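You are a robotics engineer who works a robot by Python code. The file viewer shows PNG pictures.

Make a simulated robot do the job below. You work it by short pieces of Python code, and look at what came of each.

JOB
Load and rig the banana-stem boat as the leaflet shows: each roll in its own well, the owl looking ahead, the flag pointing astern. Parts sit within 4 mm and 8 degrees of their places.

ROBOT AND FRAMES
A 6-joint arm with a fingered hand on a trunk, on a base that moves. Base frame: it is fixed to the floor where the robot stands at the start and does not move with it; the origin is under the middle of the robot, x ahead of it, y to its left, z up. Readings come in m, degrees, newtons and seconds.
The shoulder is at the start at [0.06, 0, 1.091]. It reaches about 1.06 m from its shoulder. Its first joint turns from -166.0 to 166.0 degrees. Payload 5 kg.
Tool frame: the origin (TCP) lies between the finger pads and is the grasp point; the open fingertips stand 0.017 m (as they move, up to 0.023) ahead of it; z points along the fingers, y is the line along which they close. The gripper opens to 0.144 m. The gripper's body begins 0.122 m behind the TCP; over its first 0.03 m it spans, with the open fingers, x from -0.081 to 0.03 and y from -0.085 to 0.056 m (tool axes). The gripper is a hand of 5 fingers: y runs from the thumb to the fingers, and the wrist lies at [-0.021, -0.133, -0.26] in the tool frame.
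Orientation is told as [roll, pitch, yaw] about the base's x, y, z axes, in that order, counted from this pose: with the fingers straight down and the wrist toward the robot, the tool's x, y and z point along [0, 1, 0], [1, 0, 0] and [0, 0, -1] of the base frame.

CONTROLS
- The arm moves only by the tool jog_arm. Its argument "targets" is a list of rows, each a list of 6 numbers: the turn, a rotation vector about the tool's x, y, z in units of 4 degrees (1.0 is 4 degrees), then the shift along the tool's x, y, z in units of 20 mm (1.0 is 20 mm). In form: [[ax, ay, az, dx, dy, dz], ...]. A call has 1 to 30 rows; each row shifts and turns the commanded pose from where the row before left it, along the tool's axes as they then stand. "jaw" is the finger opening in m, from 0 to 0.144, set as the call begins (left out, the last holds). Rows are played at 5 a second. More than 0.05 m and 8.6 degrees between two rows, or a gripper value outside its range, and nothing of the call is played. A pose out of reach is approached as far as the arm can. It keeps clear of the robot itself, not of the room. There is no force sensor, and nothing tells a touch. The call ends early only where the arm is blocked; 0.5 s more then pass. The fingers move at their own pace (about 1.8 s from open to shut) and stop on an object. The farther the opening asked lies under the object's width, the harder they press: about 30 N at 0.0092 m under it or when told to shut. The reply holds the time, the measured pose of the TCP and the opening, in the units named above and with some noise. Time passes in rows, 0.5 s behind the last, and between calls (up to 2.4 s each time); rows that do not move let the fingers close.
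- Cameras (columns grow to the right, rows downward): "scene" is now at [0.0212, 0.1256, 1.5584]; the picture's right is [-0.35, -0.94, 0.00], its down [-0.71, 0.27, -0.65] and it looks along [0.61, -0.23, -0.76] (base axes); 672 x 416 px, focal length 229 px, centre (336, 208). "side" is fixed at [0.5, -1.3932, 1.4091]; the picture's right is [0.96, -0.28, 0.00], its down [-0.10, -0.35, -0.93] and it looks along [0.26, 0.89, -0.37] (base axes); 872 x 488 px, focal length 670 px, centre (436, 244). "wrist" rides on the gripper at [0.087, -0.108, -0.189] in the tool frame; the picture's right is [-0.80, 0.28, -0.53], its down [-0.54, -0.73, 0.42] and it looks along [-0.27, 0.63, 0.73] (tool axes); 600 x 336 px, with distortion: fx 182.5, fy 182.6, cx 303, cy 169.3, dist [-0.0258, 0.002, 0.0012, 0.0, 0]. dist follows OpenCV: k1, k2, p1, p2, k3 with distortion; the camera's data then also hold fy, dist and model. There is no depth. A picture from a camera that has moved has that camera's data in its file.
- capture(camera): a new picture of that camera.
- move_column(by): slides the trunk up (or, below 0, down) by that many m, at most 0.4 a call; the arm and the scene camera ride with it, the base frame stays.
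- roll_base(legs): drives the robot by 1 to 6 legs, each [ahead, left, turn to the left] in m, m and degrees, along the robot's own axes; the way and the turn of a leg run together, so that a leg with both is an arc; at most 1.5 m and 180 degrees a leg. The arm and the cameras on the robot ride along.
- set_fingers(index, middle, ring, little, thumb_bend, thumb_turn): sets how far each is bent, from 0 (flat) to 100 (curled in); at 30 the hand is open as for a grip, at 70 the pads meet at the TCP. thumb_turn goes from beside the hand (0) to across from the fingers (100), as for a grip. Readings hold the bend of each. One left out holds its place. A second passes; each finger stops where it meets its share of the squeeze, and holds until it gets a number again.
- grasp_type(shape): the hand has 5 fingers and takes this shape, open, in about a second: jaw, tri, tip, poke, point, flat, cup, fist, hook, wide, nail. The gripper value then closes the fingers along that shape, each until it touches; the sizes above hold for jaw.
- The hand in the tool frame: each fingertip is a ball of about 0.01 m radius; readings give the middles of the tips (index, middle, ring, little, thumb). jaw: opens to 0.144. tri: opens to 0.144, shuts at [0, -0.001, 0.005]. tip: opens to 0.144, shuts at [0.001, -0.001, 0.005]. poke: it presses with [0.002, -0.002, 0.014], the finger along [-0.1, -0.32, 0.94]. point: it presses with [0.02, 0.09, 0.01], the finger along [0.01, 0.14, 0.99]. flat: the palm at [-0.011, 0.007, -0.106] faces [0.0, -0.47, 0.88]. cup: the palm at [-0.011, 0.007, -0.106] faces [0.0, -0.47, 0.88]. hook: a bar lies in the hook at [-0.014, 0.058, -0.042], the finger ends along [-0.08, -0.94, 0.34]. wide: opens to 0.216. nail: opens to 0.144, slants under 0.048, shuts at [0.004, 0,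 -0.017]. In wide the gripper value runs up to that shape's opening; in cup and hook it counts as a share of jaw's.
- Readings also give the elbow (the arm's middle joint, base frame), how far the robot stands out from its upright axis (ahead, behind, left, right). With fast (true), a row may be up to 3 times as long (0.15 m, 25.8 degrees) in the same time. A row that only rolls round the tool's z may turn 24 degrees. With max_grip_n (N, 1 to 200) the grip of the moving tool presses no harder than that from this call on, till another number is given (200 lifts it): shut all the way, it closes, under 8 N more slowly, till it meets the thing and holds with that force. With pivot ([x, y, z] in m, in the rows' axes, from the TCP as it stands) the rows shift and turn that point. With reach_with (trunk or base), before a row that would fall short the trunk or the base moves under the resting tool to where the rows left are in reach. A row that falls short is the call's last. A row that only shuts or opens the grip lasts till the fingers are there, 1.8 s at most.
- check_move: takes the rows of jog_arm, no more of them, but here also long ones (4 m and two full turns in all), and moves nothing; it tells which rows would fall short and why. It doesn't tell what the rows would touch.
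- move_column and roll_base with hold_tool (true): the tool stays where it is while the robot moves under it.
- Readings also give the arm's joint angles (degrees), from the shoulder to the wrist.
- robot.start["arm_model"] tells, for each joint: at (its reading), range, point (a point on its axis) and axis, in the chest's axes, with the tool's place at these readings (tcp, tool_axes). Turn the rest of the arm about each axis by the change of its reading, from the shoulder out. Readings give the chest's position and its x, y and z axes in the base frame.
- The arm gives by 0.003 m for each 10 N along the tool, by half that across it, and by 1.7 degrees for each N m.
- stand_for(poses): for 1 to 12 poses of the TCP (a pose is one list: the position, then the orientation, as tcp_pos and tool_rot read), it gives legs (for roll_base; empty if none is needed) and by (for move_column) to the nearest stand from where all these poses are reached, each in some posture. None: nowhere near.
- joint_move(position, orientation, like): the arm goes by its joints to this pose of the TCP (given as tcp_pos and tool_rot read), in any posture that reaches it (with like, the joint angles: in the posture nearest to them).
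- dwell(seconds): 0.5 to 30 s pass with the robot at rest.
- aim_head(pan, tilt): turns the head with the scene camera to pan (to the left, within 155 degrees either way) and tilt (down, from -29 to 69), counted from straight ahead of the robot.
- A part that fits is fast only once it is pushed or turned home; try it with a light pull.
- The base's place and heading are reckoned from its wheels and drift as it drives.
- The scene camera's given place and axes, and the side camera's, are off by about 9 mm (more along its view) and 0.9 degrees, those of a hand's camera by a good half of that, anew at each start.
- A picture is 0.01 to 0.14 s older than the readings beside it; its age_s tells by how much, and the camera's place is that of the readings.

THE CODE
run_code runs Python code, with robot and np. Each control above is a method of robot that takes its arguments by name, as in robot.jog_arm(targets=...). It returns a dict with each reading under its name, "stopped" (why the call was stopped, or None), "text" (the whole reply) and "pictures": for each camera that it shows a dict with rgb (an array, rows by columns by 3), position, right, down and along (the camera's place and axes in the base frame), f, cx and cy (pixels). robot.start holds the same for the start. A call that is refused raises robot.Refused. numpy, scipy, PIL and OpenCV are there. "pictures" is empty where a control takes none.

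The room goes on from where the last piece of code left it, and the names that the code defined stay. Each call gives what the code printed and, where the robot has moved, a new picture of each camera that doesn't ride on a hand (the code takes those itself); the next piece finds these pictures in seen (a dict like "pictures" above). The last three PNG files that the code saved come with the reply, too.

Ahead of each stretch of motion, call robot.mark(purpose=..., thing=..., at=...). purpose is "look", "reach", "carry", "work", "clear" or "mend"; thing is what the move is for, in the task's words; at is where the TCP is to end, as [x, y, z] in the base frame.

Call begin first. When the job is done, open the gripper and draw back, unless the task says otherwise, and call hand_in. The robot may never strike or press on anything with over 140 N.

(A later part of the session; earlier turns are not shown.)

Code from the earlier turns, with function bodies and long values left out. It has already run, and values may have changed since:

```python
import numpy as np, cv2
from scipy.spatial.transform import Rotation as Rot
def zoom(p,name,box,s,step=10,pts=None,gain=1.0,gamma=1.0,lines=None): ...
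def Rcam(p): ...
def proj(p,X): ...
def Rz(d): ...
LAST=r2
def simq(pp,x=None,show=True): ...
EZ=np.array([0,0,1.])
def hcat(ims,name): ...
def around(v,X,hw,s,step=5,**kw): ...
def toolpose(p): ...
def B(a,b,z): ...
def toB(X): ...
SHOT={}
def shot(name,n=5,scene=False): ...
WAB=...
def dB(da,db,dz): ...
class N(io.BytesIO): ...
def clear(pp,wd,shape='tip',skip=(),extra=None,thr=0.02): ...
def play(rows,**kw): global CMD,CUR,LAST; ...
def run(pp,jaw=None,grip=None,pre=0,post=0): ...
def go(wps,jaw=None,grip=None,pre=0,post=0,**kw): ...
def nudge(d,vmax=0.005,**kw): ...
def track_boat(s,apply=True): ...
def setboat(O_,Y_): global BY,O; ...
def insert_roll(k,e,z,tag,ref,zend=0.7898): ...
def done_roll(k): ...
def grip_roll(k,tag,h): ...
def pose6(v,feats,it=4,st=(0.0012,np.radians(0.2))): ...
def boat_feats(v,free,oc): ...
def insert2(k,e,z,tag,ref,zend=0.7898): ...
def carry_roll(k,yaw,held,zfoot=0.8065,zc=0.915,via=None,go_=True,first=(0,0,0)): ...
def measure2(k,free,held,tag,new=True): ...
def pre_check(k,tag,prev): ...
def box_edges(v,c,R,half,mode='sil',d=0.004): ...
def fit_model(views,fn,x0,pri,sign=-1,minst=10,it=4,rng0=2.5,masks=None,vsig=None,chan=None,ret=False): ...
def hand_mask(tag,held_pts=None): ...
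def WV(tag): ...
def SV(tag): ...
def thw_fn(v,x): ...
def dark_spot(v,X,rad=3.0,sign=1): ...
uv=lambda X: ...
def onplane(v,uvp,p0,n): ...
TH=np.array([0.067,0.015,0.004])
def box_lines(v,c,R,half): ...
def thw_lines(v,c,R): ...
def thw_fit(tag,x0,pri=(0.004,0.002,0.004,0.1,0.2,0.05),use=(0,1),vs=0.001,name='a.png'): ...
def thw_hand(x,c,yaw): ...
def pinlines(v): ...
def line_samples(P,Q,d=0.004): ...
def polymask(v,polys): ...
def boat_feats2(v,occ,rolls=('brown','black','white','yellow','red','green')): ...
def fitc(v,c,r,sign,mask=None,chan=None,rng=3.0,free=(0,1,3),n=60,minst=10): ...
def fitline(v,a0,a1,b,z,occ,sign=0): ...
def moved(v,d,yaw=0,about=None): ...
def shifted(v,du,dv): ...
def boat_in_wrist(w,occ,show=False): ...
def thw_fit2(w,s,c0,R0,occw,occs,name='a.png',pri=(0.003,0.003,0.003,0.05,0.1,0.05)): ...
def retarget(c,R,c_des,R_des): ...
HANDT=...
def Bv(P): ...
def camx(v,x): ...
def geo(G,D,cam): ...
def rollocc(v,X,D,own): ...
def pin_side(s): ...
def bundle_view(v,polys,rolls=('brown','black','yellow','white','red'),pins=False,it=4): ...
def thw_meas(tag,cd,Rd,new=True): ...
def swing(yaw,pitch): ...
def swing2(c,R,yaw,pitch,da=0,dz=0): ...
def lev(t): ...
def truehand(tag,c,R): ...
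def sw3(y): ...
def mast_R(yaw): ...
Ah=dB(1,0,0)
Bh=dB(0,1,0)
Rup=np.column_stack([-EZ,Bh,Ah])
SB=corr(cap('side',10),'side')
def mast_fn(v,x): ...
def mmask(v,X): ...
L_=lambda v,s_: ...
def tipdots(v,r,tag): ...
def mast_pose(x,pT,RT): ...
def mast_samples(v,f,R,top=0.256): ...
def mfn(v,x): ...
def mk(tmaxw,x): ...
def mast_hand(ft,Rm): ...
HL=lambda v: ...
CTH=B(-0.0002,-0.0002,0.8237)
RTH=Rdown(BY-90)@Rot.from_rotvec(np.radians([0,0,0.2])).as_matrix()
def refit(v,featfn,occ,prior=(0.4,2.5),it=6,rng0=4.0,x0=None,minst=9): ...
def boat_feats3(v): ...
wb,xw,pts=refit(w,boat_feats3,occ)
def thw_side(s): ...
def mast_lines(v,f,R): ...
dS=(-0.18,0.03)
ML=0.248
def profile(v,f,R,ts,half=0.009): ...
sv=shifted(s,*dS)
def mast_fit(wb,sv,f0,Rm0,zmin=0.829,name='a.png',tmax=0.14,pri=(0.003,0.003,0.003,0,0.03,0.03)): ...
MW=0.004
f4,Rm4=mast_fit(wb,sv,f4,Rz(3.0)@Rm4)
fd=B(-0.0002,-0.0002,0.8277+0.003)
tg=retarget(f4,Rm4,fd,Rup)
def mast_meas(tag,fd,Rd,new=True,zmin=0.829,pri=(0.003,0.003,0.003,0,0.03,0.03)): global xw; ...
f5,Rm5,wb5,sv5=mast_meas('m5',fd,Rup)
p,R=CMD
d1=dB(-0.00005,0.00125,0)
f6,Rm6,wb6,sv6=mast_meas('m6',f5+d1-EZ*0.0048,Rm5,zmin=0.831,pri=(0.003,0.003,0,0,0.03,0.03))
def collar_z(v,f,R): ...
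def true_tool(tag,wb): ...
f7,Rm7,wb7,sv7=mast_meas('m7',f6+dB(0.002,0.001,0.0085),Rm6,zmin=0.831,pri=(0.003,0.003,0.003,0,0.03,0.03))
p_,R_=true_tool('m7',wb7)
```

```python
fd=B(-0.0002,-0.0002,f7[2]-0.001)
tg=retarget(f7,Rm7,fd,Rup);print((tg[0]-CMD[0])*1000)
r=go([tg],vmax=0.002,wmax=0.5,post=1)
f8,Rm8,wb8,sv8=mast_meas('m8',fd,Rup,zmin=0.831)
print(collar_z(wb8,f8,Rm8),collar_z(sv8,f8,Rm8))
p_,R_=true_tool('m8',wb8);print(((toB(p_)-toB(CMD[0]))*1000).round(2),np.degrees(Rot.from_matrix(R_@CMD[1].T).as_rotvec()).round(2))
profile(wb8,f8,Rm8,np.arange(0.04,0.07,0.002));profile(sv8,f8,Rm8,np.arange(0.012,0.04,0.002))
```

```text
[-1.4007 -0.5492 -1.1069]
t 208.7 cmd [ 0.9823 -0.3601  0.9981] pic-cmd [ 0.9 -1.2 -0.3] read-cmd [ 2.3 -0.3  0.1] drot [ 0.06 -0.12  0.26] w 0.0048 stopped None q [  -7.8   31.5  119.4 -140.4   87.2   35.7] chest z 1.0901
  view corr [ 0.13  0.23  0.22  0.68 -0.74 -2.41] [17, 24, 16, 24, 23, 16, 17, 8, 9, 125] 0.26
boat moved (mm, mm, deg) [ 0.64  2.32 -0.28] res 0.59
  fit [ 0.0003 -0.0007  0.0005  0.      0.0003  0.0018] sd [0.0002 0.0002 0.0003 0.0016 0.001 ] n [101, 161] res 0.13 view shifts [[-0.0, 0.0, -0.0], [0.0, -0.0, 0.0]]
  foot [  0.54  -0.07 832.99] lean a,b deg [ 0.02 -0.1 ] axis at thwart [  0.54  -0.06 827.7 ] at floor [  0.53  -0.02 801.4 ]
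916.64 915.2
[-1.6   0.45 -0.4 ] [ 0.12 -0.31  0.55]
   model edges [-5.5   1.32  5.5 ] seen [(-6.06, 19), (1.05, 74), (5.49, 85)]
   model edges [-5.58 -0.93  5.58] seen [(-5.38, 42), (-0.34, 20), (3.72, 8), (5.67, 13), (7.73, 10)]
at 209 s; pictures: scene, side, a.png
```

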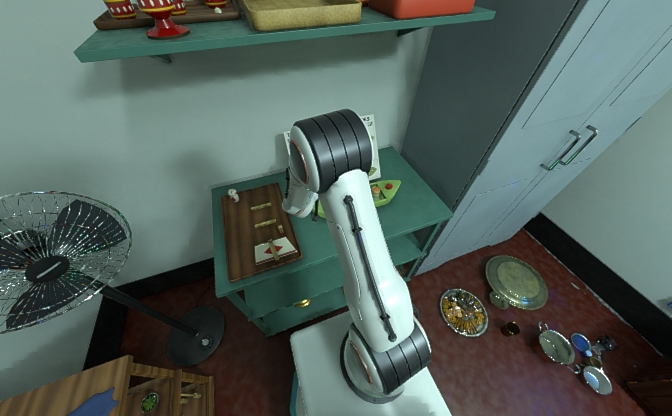

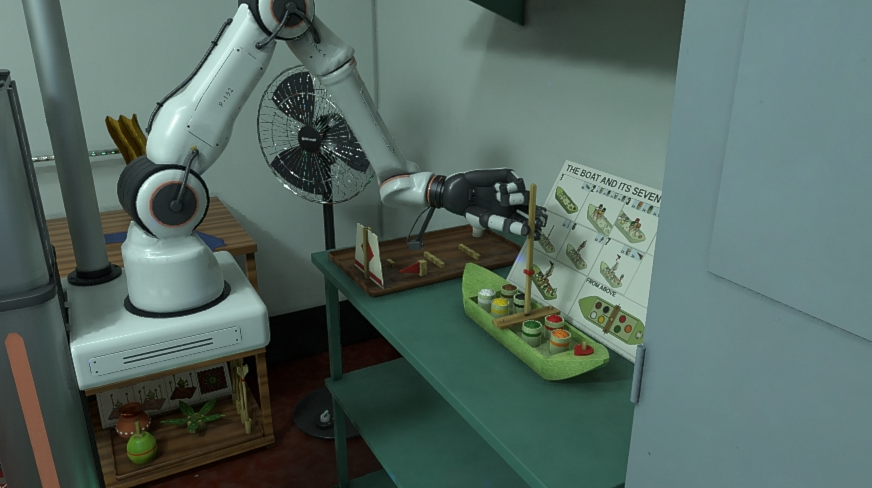

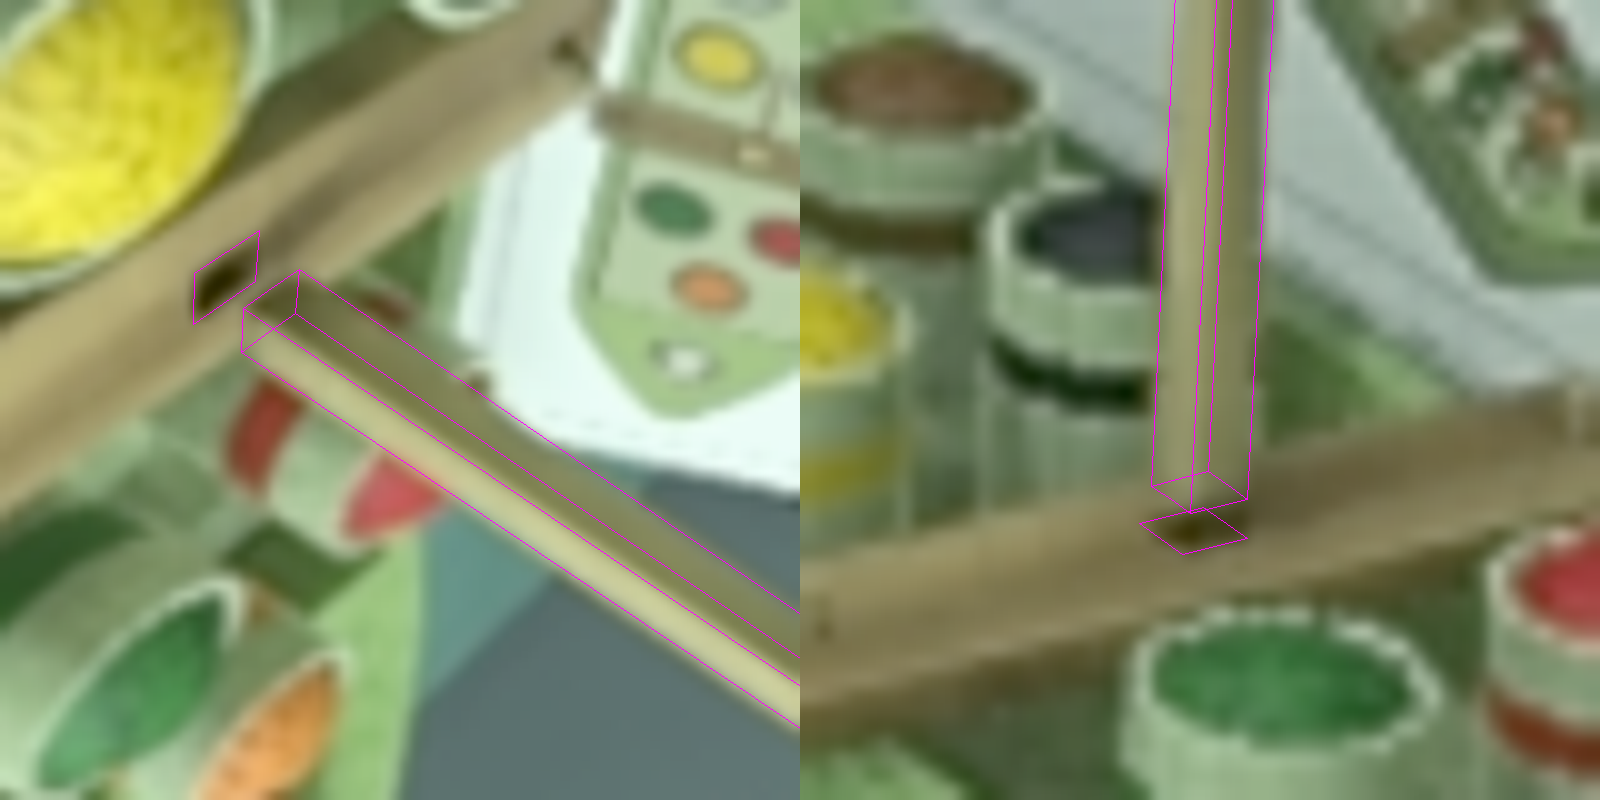

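```python
Dall=dict(rolls=list(WAB),pins=False)
def thw_only(wb,sv,f,R):
    P=lambda x:(CTH+x[:3],RTH@Rot.from_rotvec([0,0,x[3]]).as_matrix())
    def fn(v,x): return box_edges(v,*P(x),TH,'all' if 'dist' in v else 'sil',0.0015)
    def m(v,X):
        mp=cv2.convexHull(np.vstack(box_lines(v,f-R[:,0]*0.12,R,(0.123,0.0075,0.0075))).astype(np.float32))[:,0]
        return polymask(v,[mp])(v,X)&rollocc(v,X,Dall,None)
    for vv in ([wb],[sv],[wb,sv]):
        x,sh=fit_model(vv,fn,np.zeros(4),[0.001,0.001,0.0003,0.005],sign=0,minst=9,masks=[m]*len(vv),it=4,rng0=1.5)
        print('   thwart centre',(toB(P(x)[0])*1000).round(2))
thw_only(wb8,sv8,f8,Rm8);thw_only(wb7,sv7,f7,Rm7)
hcat([around(wb7,CTH+EZ*0.004,9,45,gamma=0.8,step=0,lines=HL(wb7)[-1:]),around(shifted(SB,*dS),CTH+EZ*0.004,7,58,gamma=0.8,step=0,lines=HL(shifted(SB,*dS))[-1:])],'b.png')
```

```text
fit [ 0.0001 -0.0002 -0.0002 -0.0035] sd [0.0002 0.0004 0.0002 0.0026] n [163] res 0.15 view shifts [[0.0, 0.0, 0.0]]
   thwart centre [ -0.02  -0.13 823.54]
  fit [ 0.0003 -0.0006 -0.0002 -0.0006] sd [0.0003 0.0005 0.0003 0.0036] n [118] res 0.13 view shifts [[0.0, 0.0, 0.0]]
   thwart centre [  0.42  -0.04 823.54]
  fit [ 0.0002 -0.0004 -0.0003 -0.003 ] sd [0.0001 0.0001 0.0001 0.0024] n [165, 120] res 0.15 view shifts [[0.0, 0.0, 0.0], [0.0, 0.0, 0.0]]
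   thwart centre [  0.23  -0.06 823.44]
  fit [ 0.0001 -0.0003 -0.0001 -0.0002] sd [0.0002 0.0004 0.0002 0.0026] n [164] res 0.15 view shifts [[0.0, 0.0, 0.0]]
   thwart centre [  0.15  -0.13 823.55]
  fit [ 0.0003 -0.0006 -0.0002 -0.0006] sd [0.0003 0.0005 0.0003 0.0036] n [120] res 0.13 view shifts [[0.0, 0.0, 0.0]]
   thwart centre [  0.44  -0.04 823.54]
  fit [ 0.0002 -0.0005 -0.0002 -0.0006] sd [0.0001 0.0001 0.0001 0.0024] n [164, 121] res 0.15 view shifts [[0.0, 0.0, 0.0], [0.0, 0.0, 0.0]]
   thwart centre [  0.36  -0.08 823.48]
at 209 s; pictures: b.png
```

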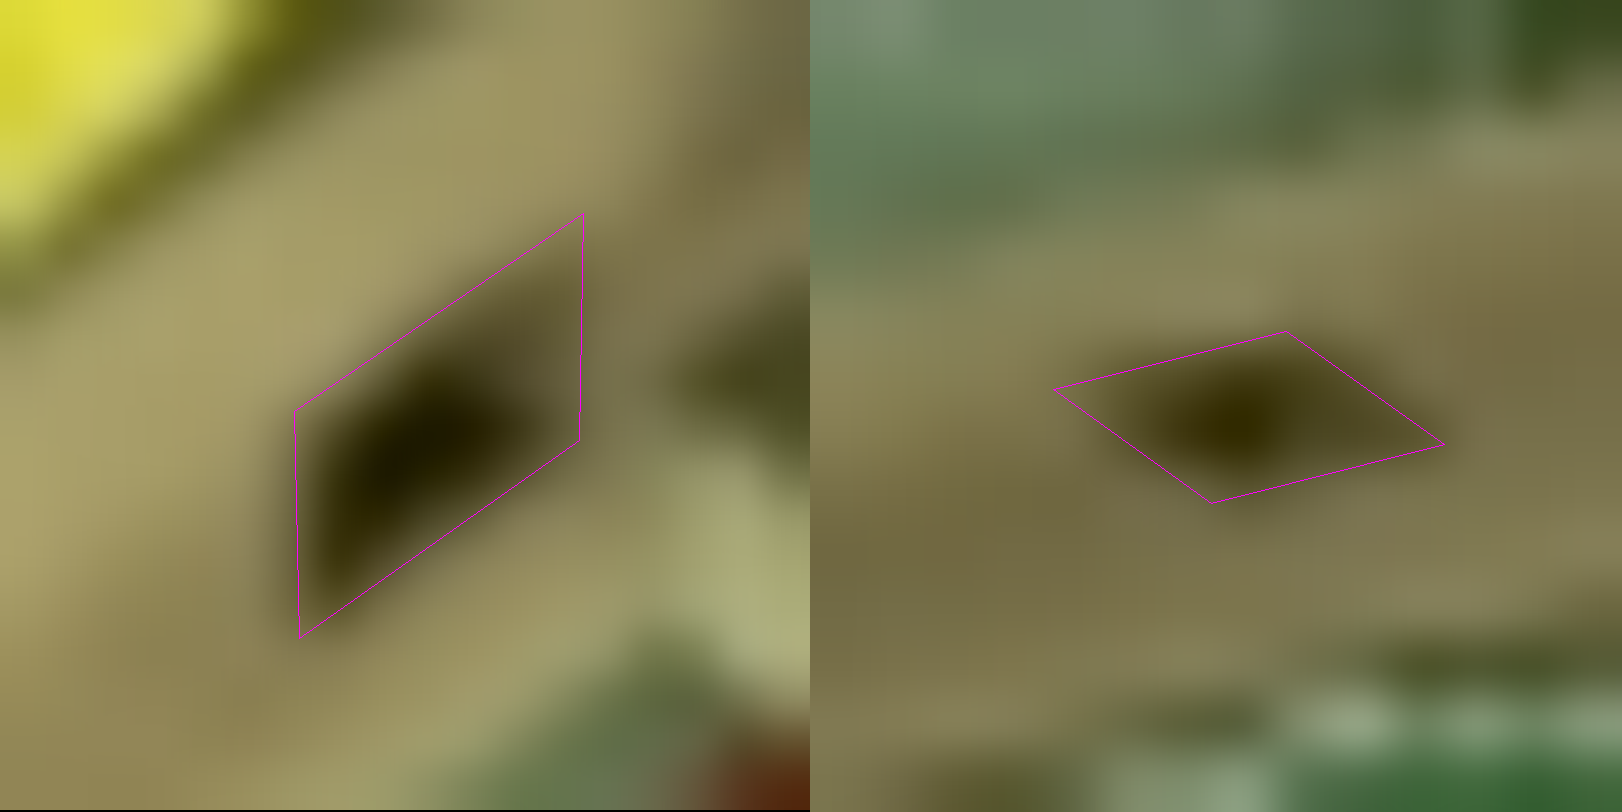

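```python
p,R=CMD;d1=dB(-0.00025,0.0,0)
r=run([(p+d1-EZ*d,R) for d in(0.001,0.0026,0.004,0.0053,0.0065)])
f9,Rm9,wb9,sv9=mast_meas('m9',f8+d1-EZ*0.0065,Rm8,zmin=0.831,pri=(0.003,0.003,0,0,0.03,0.03))
print(collar_z(wb9,f9,Rm9),collar_z(sv9,f9,Rm9))
p_,R_=true_tool('m9',wb9);print(((toB(p_)-toB(CMD[0]))*1000).round(2),np.degrees(Rot.from_matrix(R_@CMD[1].T).as_rotvec()).round(2))
```

```text
t 209.9 cmd [ 0.9822 -0.3599  0.9916] pic-cmd [ 1.8 -2.   0.3] read-cmd [ 1.5 -1.5  1.6] drot [ 0.15 -0.09  0.18] w 0.0044 stopped None q [  -7.8   32.2  119.2 -140.7   87.6   36.2] chest z 1.0903
  view corr [ 0.11  0.12 -0.05  1.76 -0.98 -2.21] [13, 24, 12, 24, 22, 23, 19, 5, 9, 126] 0.25
boat moved (mm, mm, deg) [ 0.64  2.31 -0.28] res 0.6
  fit [0.0012 0.0027 0.     0.     0.0007 0.0133] sd [0.0002 0.0003 0.0019 0.0012] n [91, 90] res 0.12 view shifts [[0.0, 0.0, 0.0], [-0.0, 0.0, -0.0]]
  foot [ -2.18   1.56 826.49] lean a,b deg [ 0.06 -0.87] axis at thwart [ -2.17   1.54 827.7 ] at floor [ -2.2    1.94 801.4 ]
911.89 909.69
[-1.05  1.65  0.76] [ 0.07 -0.07  0.33]
at 210 s; pictures: scene, side, a.png
```

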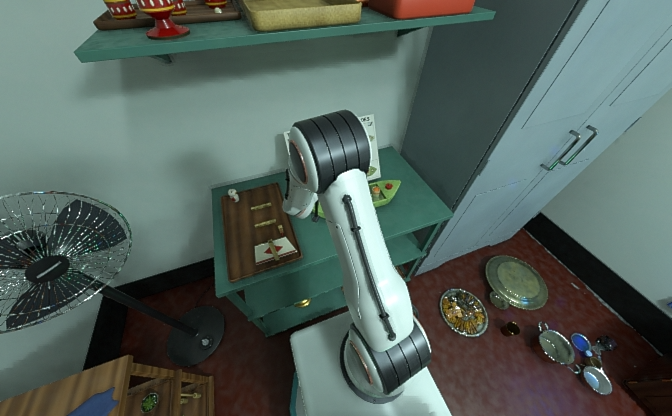

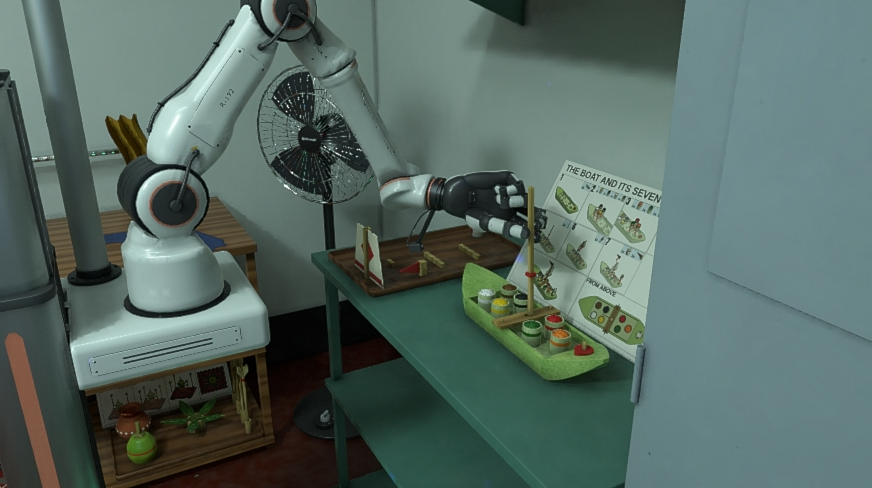

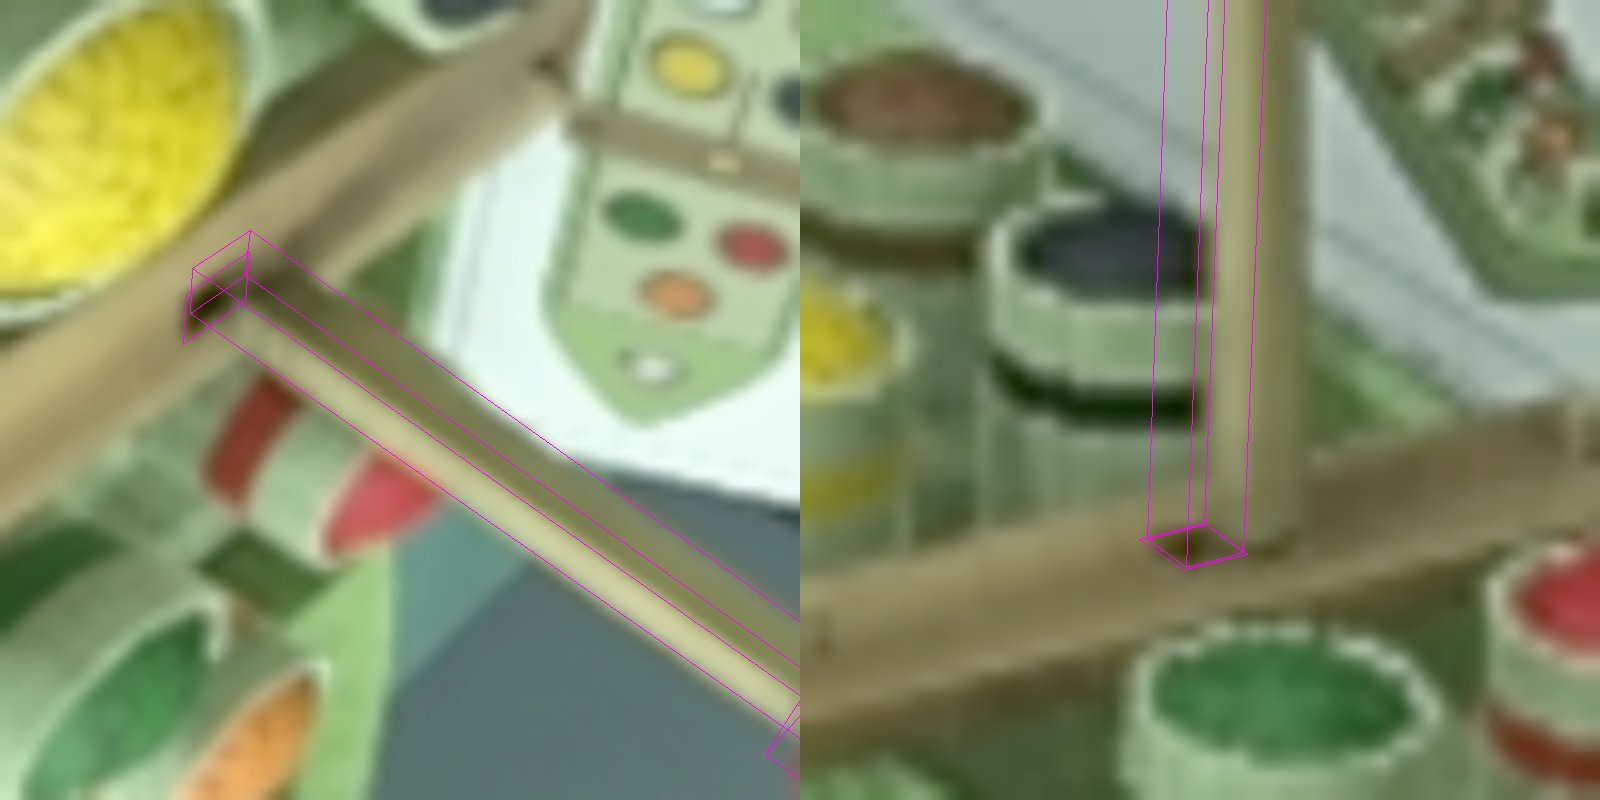

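```python
fg=B(0.003,0.0055,0.8277);Rg=Rot.from_rotvec(np.cross(EZ,-dB(0.003,0.0045,0)/0.165)).as_matrix()@Rup
f9,Rm9=mast_fit(wb9,sv9,fg,Rg,zmin=0.831,pri=(0.004,0.004,0,0,0.04,0.04))
f9,Rm9=mast_fit(wb9,sv9,f9,Rm9,zmin=0.831,pri=(0.004,0.004,0,0,0.04,0.04))
print(collar_z(wb9,f9,Rm9),collar_z(sv9,f9,Rm9))
profile(wb9,f9,Rm9,np.arange(0.04,0.07,0.002));profile(sv9,f9,Rm9,np.arange(0.012,0.04,0.002))
for t,v,f,R in[('m4',wb,f4,Rm4),('m5',wb5,f5,Rm5),('m6',wb6,f6,Rm6),('m7',wb7,f7,Rm7),('m8',wb8,f8,Rm8),('m9',wb9,f9,Rm9)]:
    p_,R_=true_tool(t,v);ax=R_.T@R[:,0];ft=R_.T@(f-p_);g=ft-ax*ft[0]/ax[0]
    cz=collar_z(v,f,R)/1000;c=f-R[:,0]*(cz-f[2])/(-R[2,0])
    print(t,'grip pt',(g*1000).round(2),'dir y,z deg',np.degrees(ax[1:]).round(2),'collar x',round((R_.T@(c-p_))[0]*1000,2),SHOT[t]['r']['fingertips'][0],SHOT[t]['r']['fingertips'][1],SHOT[t]['r']['fingertips'][4])
hcat([zoom(WV(t),N(),(270,165,335,245),9,step=0,gamma=0.6) for t in('m8','m9','m6')],'b.png')
```

```text
fit [ 0.0006 -0.0018  0.      0.     -0.0137  0.0077] sd [0.0002 0.0003 0.0016 0.001 ] n [92, 139] res 0.09 view shifts [[-0.0, 0.0, -0.0], [0.0, -0.0, 0.0]]
  foot [  4.93   5.79 827.7 ] lean a,b deg [-1.83 -2.  ] axis at thwart [  4.93   5.79 827.7 ] at floor [  5.77   6.71 801.4 ]
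  fit [ 0.     -0.      0.      0.     -0.0002  0.0001] sd [0.0002 0.0003 0.0016 0.001 ] n [92, 139] res 0.09 view shifts [[-0.0, 0.0, -0.0], [0.0, -0.0, 0.0]]
  foot [  4.97   5.81 827.7 ] lean a,b deg [-1.84 -2.01] axis at thwart [  4.97   5.81 827.7 ] at floor [  5.81   6.73 801.4 ]
911.75 910.71
   model edges [-5.5   1.32  5.5 ] seen [(-8.23, 21), (-5.64, 16), (1.18, 70), (5.47, 83)]
   model edges [-5.56 -1.02  5.56] seen [(-5.97, 34), (-1.03, 21), (0.94, 10), (3.52, 9), (6.02, 15)]
m4 grip pt [ 0.   -1.1   9.91] dir y,z deg [2.92 1.57] collar x 81.63 [0.0124, 0.0104, 0.0061] [-0.0121, 0.0094, 0.0046] [0.0004, -0.0143, 0.0042]
m5 grip pt [ 0.   -1.57  8.93] dir y,z deg [2.95 1.7 ] collar x 81.58 [0.0124, 0.0104, 0.0061] [-0.0121, 0.0094, 0.0046] [0.0004, -0.0143, 0.0042]
m6 grip pt [ 0.   -2.29  8.64] dir y,z deg [1.88 0.52] collar x 79.68 [0.0124, 0.0099, 0.0047] [-0.0121, 0.0094, 0.0046] [-0.0021, -0.0157, 0.0042]
m7 grip pt [ 0.   -1.51  9.75] dir y,z deg [3.73 0.95] collar x 80.8 [0.0128, 0.0115, 0.0047] [-0.0121, 0.0094, 0.0046] [0.0001, -0.0142, 0.0044]
m8 grip pt [ 0.   -1.68  9.53] dir y,z deg [3.75 0.86] collar x 80.88 [0.0128, 0.0115, 0.0047] [-0.0121, 0.0094, 0.0046] [0.0001, -0.0142, 0.0044]
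m9 grip pt [ 0.  -2.4  8.3] dir y,z deg [5.83 2.77] collar x 80.27 [0.0128, 0.0115, 0.0047] [-0.0125, 0.0074, 0.0047] [0.0004, -0.0166, 0.004]
at 210 s; pictures: a.png, b.png
```

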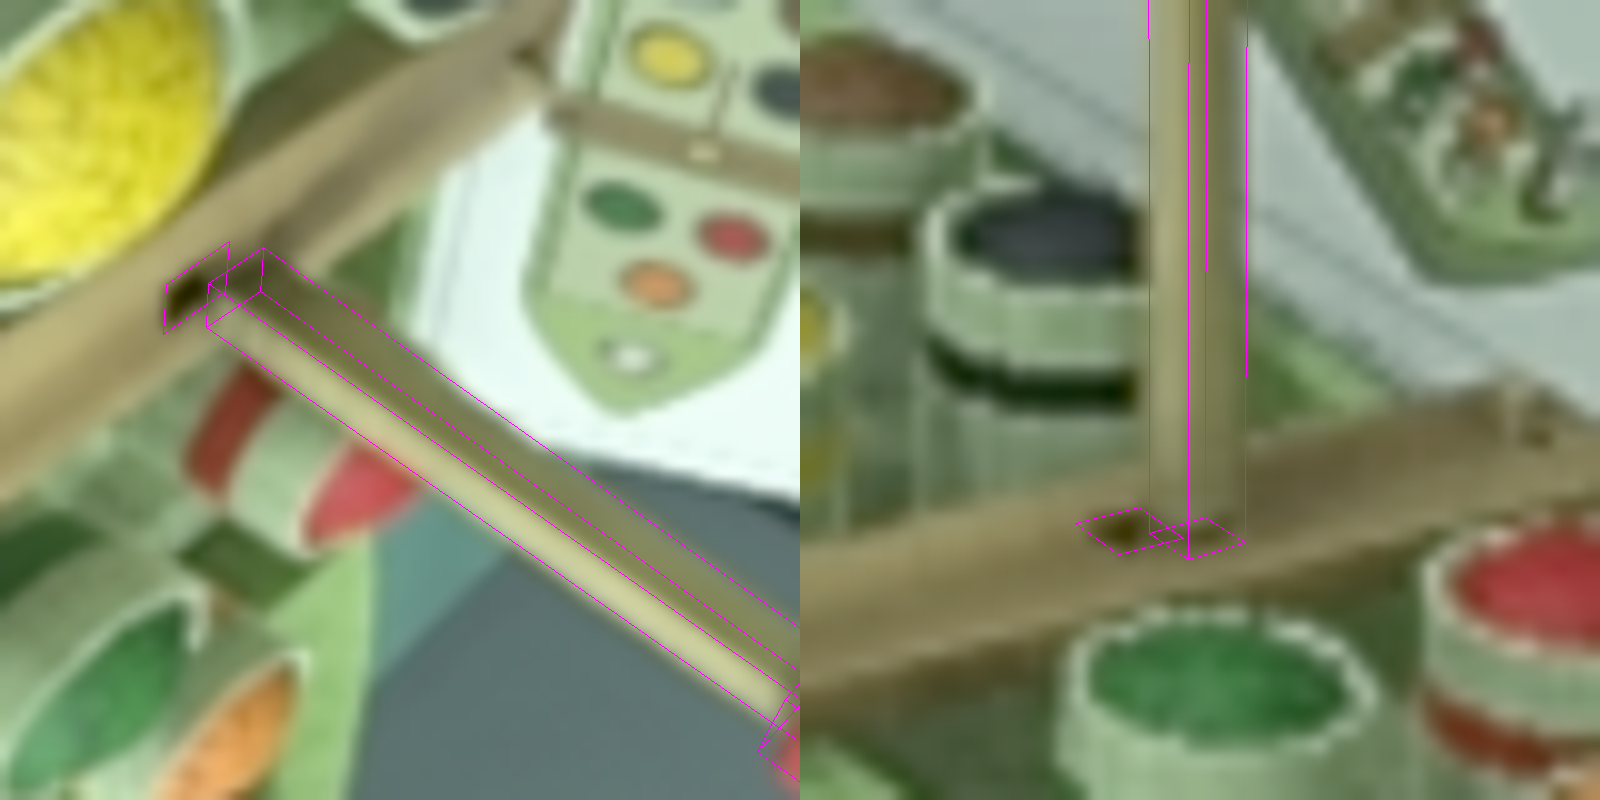

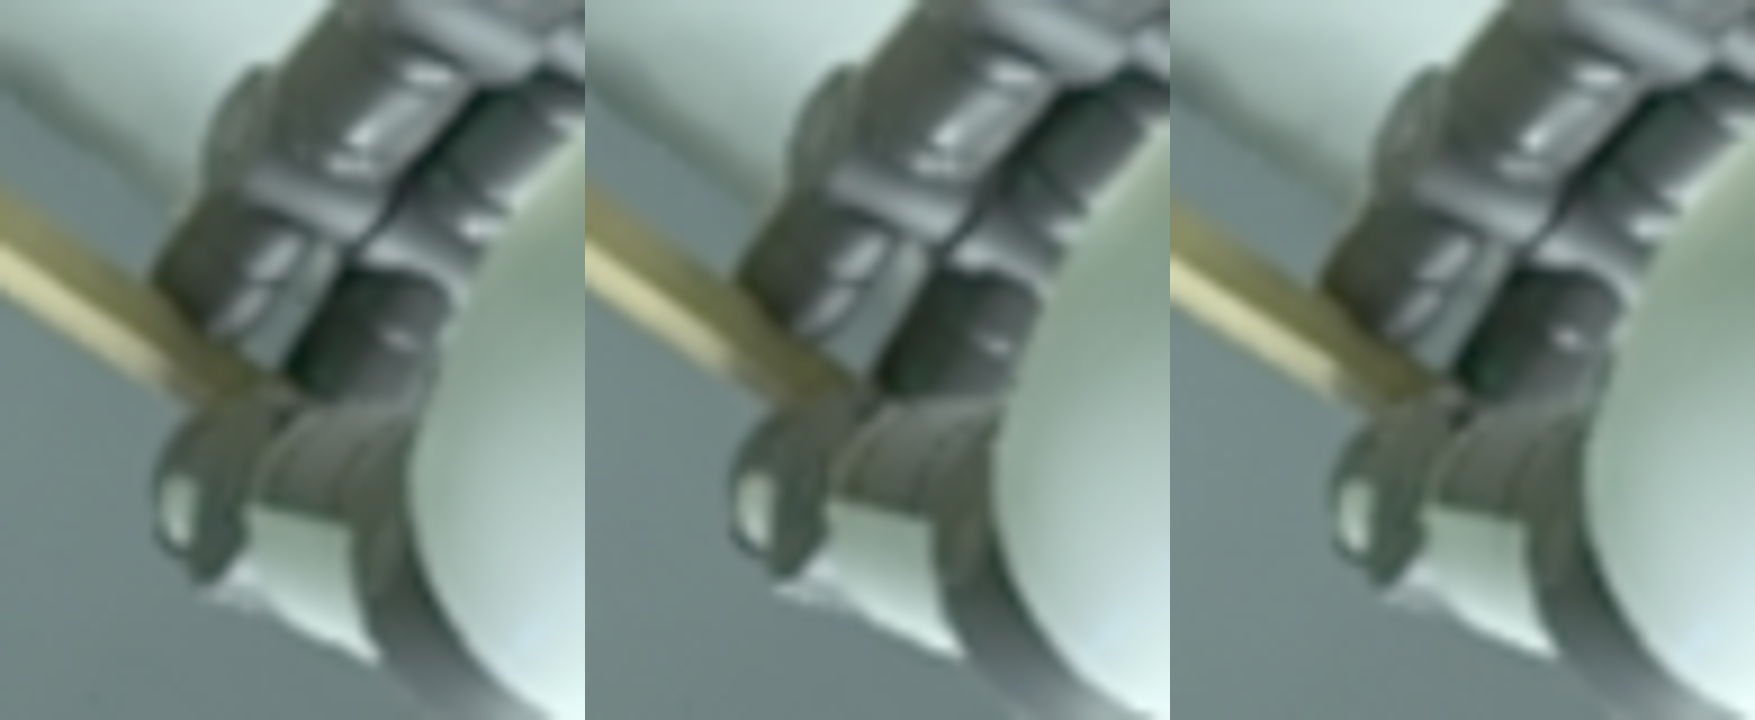

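```python
def lean(da,db):
    ax=EZ+dB(np.tan(np.radians(da)),np.tan(np.radians(db)),0);ax/=np.linalg.norm(ax)
    return Rot.from_rotvec(np.cross(EZ,ax)/np.linalg.norm(np.cross(EZ,ax)+1e-12)*np.arccos(ax[2])).as_matrix()
HOLE=B(0.00025,-0.0001,0.8277)
# expected free pose: between the one before and the one under load
fe=f8*0.6+f9*0.4;fe[2]=f8[2]-0.0065-0.0003;Re=Rot.from_matrix([Rm8,Rm9]).mean([0.6,0.4]).as_matrix()
fd=HOLE+dB(-0.002,-0.002,0.0045);Rd=lean(7,7)@Rup
pH,RH=CMD
def about_foot(t,f_a,R_a,f_b,R_b,p_h,R_h):
    Q=Rot.from_rotvec(Rot.from_matrix(R_b@R_a.T).as_rotvec()*t).as_matrix()
    return f_a*(1-t)+f_b*t+Q@(p_h-f_a),Q@R_h
up=EZ*0.0058
pp=[(pH+up*0.6,RH),(pH+up,RH)]+[about_foot(t,fe+up,Re,fd,Rd,pH+up,RH) for t in(0.1,0.28,0.5,0.72,0.9,1,1)]
print(clear(pp,LAST['fingertips'],'tri',skip=('mast',),thr=0.04));simq(pp)
robot.mark(purpose='mend',thing='mast',at=[float(x) for x in pp[-1][0]])
r=run(pp)
f10,Rm10,wb10,sv10=mast_meas('m10',fd,Rd,zmin=0.831,pri=(0.004,0.004,0.002,0,0.04,0.04))
print(collar_z(wb10,f10,Rm10),collar_z(sv10,f10,Rm10))
```

```text
{}
rows 9 q end [  -4.   27.  116. -128.   70.   31.] min [  -8.   27.  116. -140.   70.   31.] max [  -4.   32.  119. -128.   88.   36.] err 0.0 sv 11.5 step 3.9
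t 212.0 cmd [ 1.0034 -0.3744  0.9962] pic-cmd [ 1.5 -1.3 -1.3] read-cmd [ 2.2 -0.8 -0.5] drot [-0.04 -0.08  0.1 ] w 0.0025 stopped None q [  -4.3   27.4  115.8 -128.1   70.1   30.9] chest z 1.0902
  view corr [-0.28  0.22  0.03  1.1  -2.26 -2.42] [13, 24, 7, 24, 22, 7, 22, 7, 8, 146] 0.18
boat moved (mm, mm, deg) [ 0.62  2.28 -0.27] res 0.59
  fit [0.0011 0.0022 0.0008 0.     0.011  0.0076] sd [0.0002 0.0002 0.0004 0.0014 0.0011] n [101, 156] res 0.1 view shifts [[-0.0, 0.0, -0.0], [0.0, -0.0, 0.0]]
  foot [ -3.68  -0.65 832.99] lean a,b deg [7.56 6.49] axis at thwart [ -4.39  -1.26 827.7 ] at floor [ -7.91  -4.29 801.4 ]
914.77 913.35
at 212 s; pictures: scene, side, a.png
```

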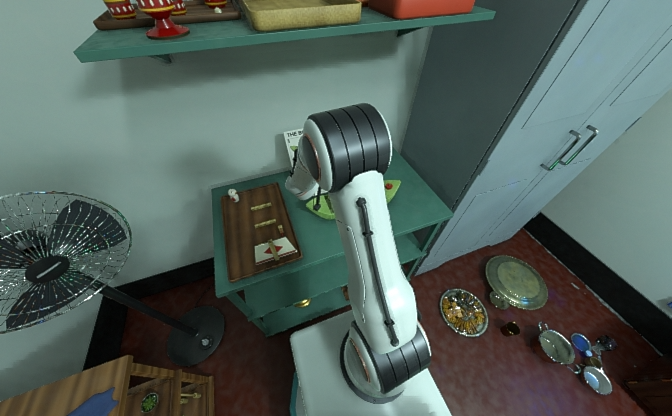

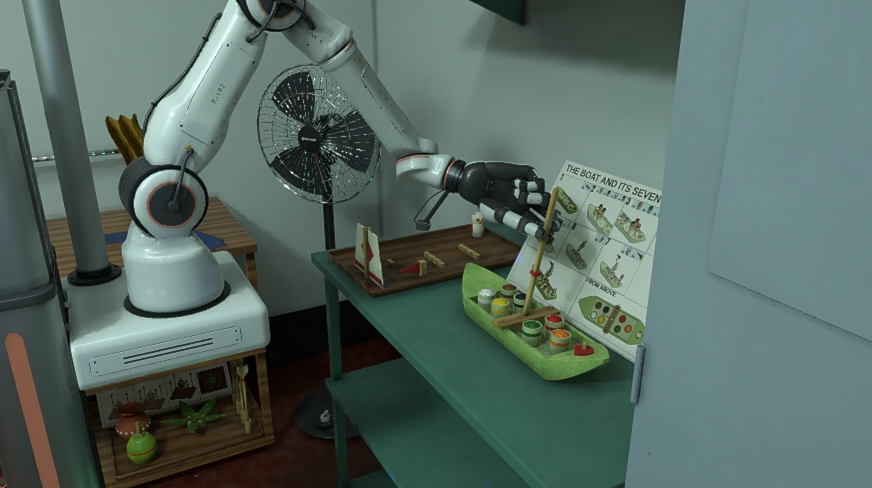

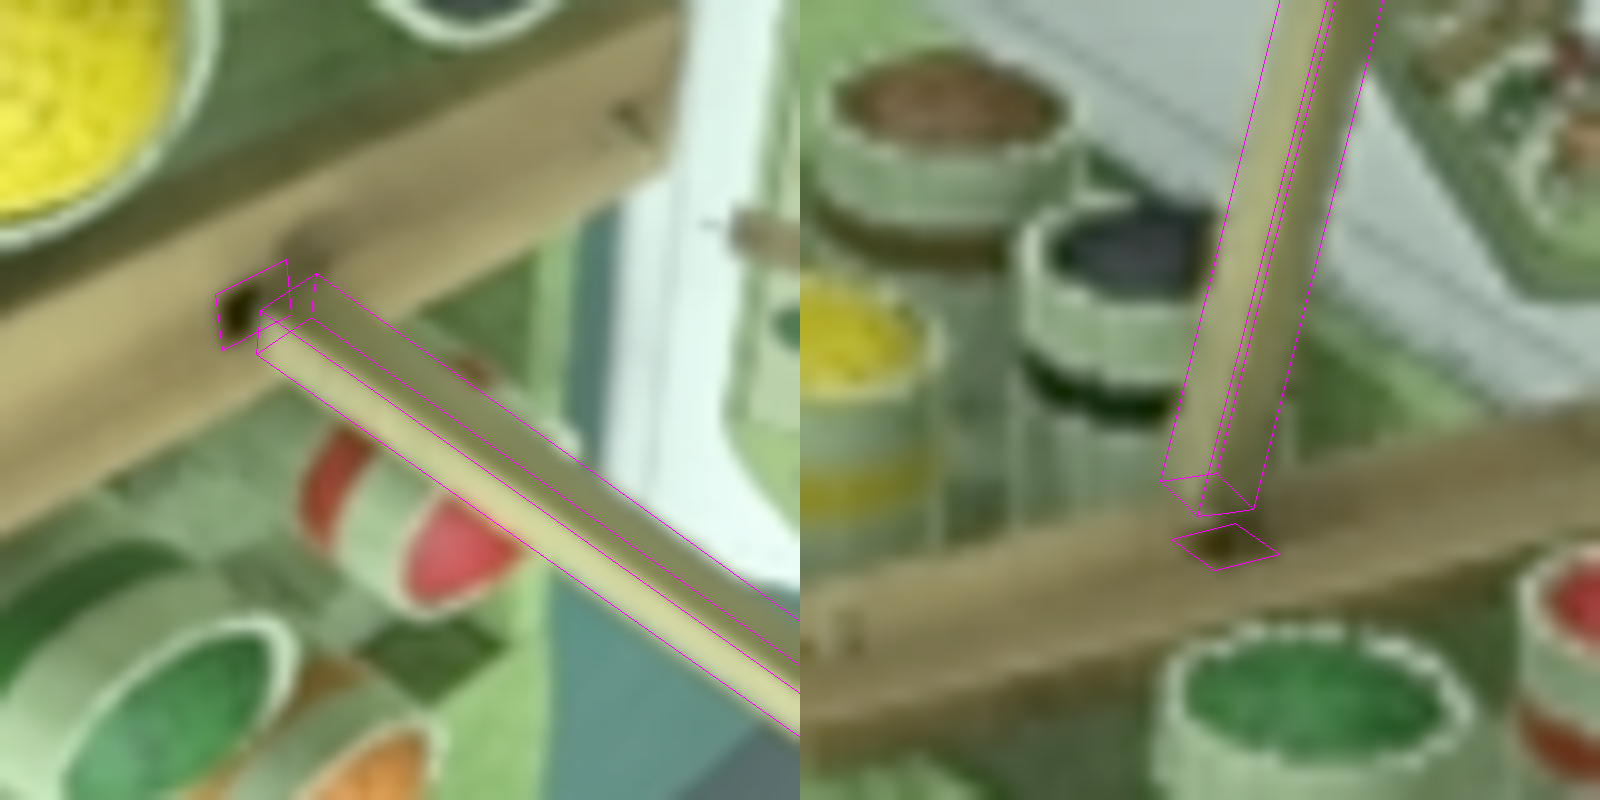

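```python
def foot_by_collar(wb,sv,f,R):
    ax=-R[:,0];z=0.5*((collar_z(wb,f,R)-84.1*ax[2])+(collar_z(sv,f,R)-82.7*ax[2]))/1000
    ff=f+ax*(z-f[2])/ax[2];print('  foot by collar',(toB(ff)*1000).round(2),'(wrist, side z)',round(collar_z(wb,f,R)-84.1*ax[2],2),round(collar_z(sv,f,R)-82.7*ax[2],2));return ff
ff=foot_by_collar(wb10,sv10,f10,Rm10)
fd=HOLE+dB(-0.0018,-0.0018,0.00025);d=fd-ff;p,R=CMD;dh=np.r_[d[:2],0]
r=run([(p+dh*0.7+EZ*d[2]*0.2,R),(p+dh+EZ*d[2]*0.5,R),(p+dh+EZ*d[2]*0.8,R),(p+d,R)])
f11,Rm11,wb11,sv11=mast_meas('m11',fd,Rm10,zmin=0.832,pri=(0.004,0.004,0,0,0.04,0.04))
ff=foot_by_collar(wb11,sv11,f11,Rm11)
```

```text
foot by collar [ -3.82  -0.77 831.93] (wrist, side z) 831.95 831.91
t 213.3 cmd [ 1.0028 -0.3768  0.9922] pic-cmd [ 2.2 -0.7  0.5] read-cmd [ 0.8 -1.7 -0.7] drot [-0.05 -0.21  0.14] w 0.0025 stopped None q [  -4.1   27.7  116.  -128.7   70.2   31.6] chest z 1.0902
  view corr [-0.18  0.2   0.07 -0.32 -2.09 -2.82] [16, 24, 5, 24, 22, 6, 22, 7, 9, 148] 0.18
boat moved (mm, mm, deg) [ 0.64  2.28 -0.27] res 0.6
  fit [ 0.0003  0.0003  0.      0.     -0.0002  0.0015] sd [0.0002 0.0002 0.0015 0.0011] n [93, 150] res 0.11 view shifts [[-0.0, 0.0, 0.0], [0.0, -0.0, -0.0]]
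  foot [ -1.84  -1.59 827.95] lean a,b deg [7.55 6.41] axis at thwart [ -1.88  -1.62 827.7 ] at floor [ -5.4   -4.61 801.4 ]
  foot by collar [ -1.81  -1.56 828.2 ] (wrist, side z) 828.36 828.04
at 213 s; pictures: scene, side, a.png
```

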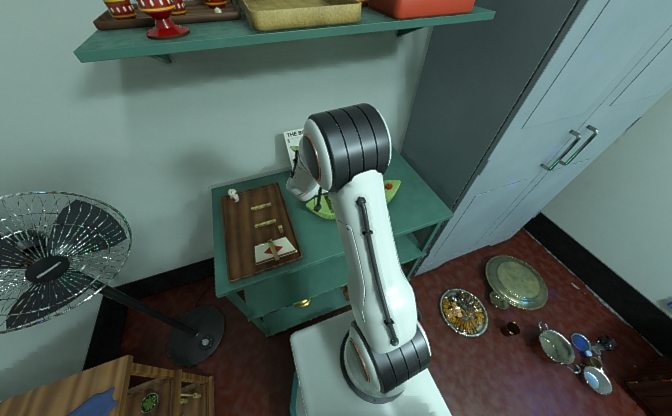

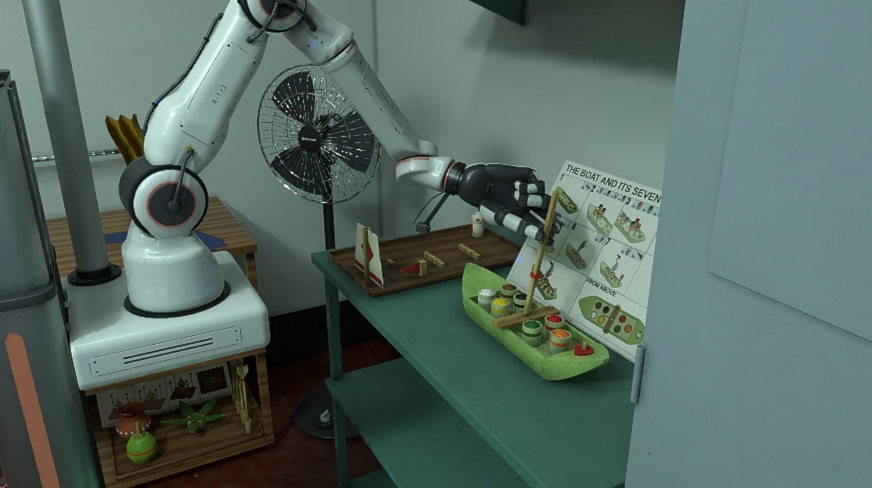

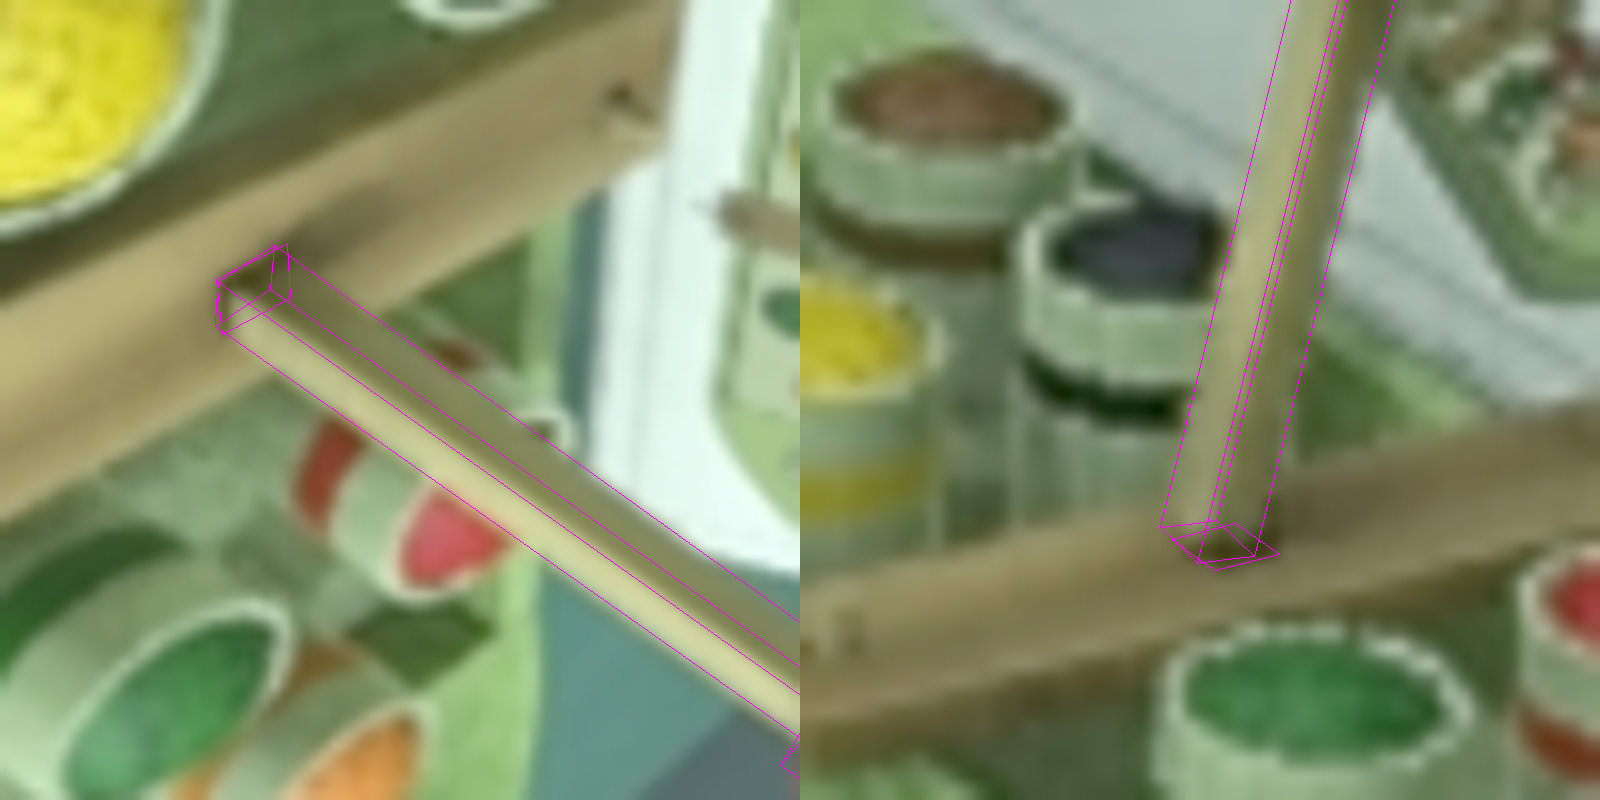

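```python
p,R=CMD;ax=-Rm11[:,0];dl=dB(0.0036,0.0030,0)
seq=[dl*0.15-EZ*0.0003,dl*0.45-EZ*0.00045,dl*0.75-EZ*0.0006,dl-EZ*0.0007,dl-EZ*0.0008]
seq+=[seq[-1]-ax*t for t in(0.0006,0.0014,0.0022)]
r=run([(p+d,R) for d in seq])
fd=ff+seq[-1]-dB(0.0008,0.0008,0)
f12,Rm12,wb12,sv12=mast_meas('m12',fd,Rm11,zmin=0.832,pri=(0.004,0.004,0,0,0.04,0.04))
ff=foot_by_collar(wb12,sv12,f12,Rm12)
```

```text
t 215.0 cmd [ 1.0061 -0.3796  0.9892] pic-cmd [ 1.8 -1.6 -1. ] read-cmd [ 1.9 -0.9 -1. ] drot [-0.05 -0.26  0.13] w 0.0028 stopped None q [  -3.5   28.3  115.6 -129.2   69.8   32. ] chest z 1.0901
  view corr [-0.14  0.19  0.11  0.67 -0.92 -2.36] [9, 24, 10, 24, 22, 7, 22, 8, 9, 149] 0.19
boat moved (mm, mm, deg) [ 0.65  2.29 -0.28] res 0.62
  fit [-0.0002 -0.      0.      0.      0.0151 -0.0043] sd [0.0002 0.0002 0.0016 0.0012] n [96, 144] res 0.1 view shifts [[-0.0, 0.0, 0.0], [0.0, -0.0, -0.0]]
  foot [  0.72   0.23 825.23] lean a,b deg [8.4  6.65] axis at thwart [  1.08   0.52 827.7 ] at floor [ -2.84  -2.59 801.4 ]
  foot by collar [  0.8    0.29 825.8 ] (wrist, side z) 825.59 826.01
at 215 s; pictures: scene, side, a.png
```

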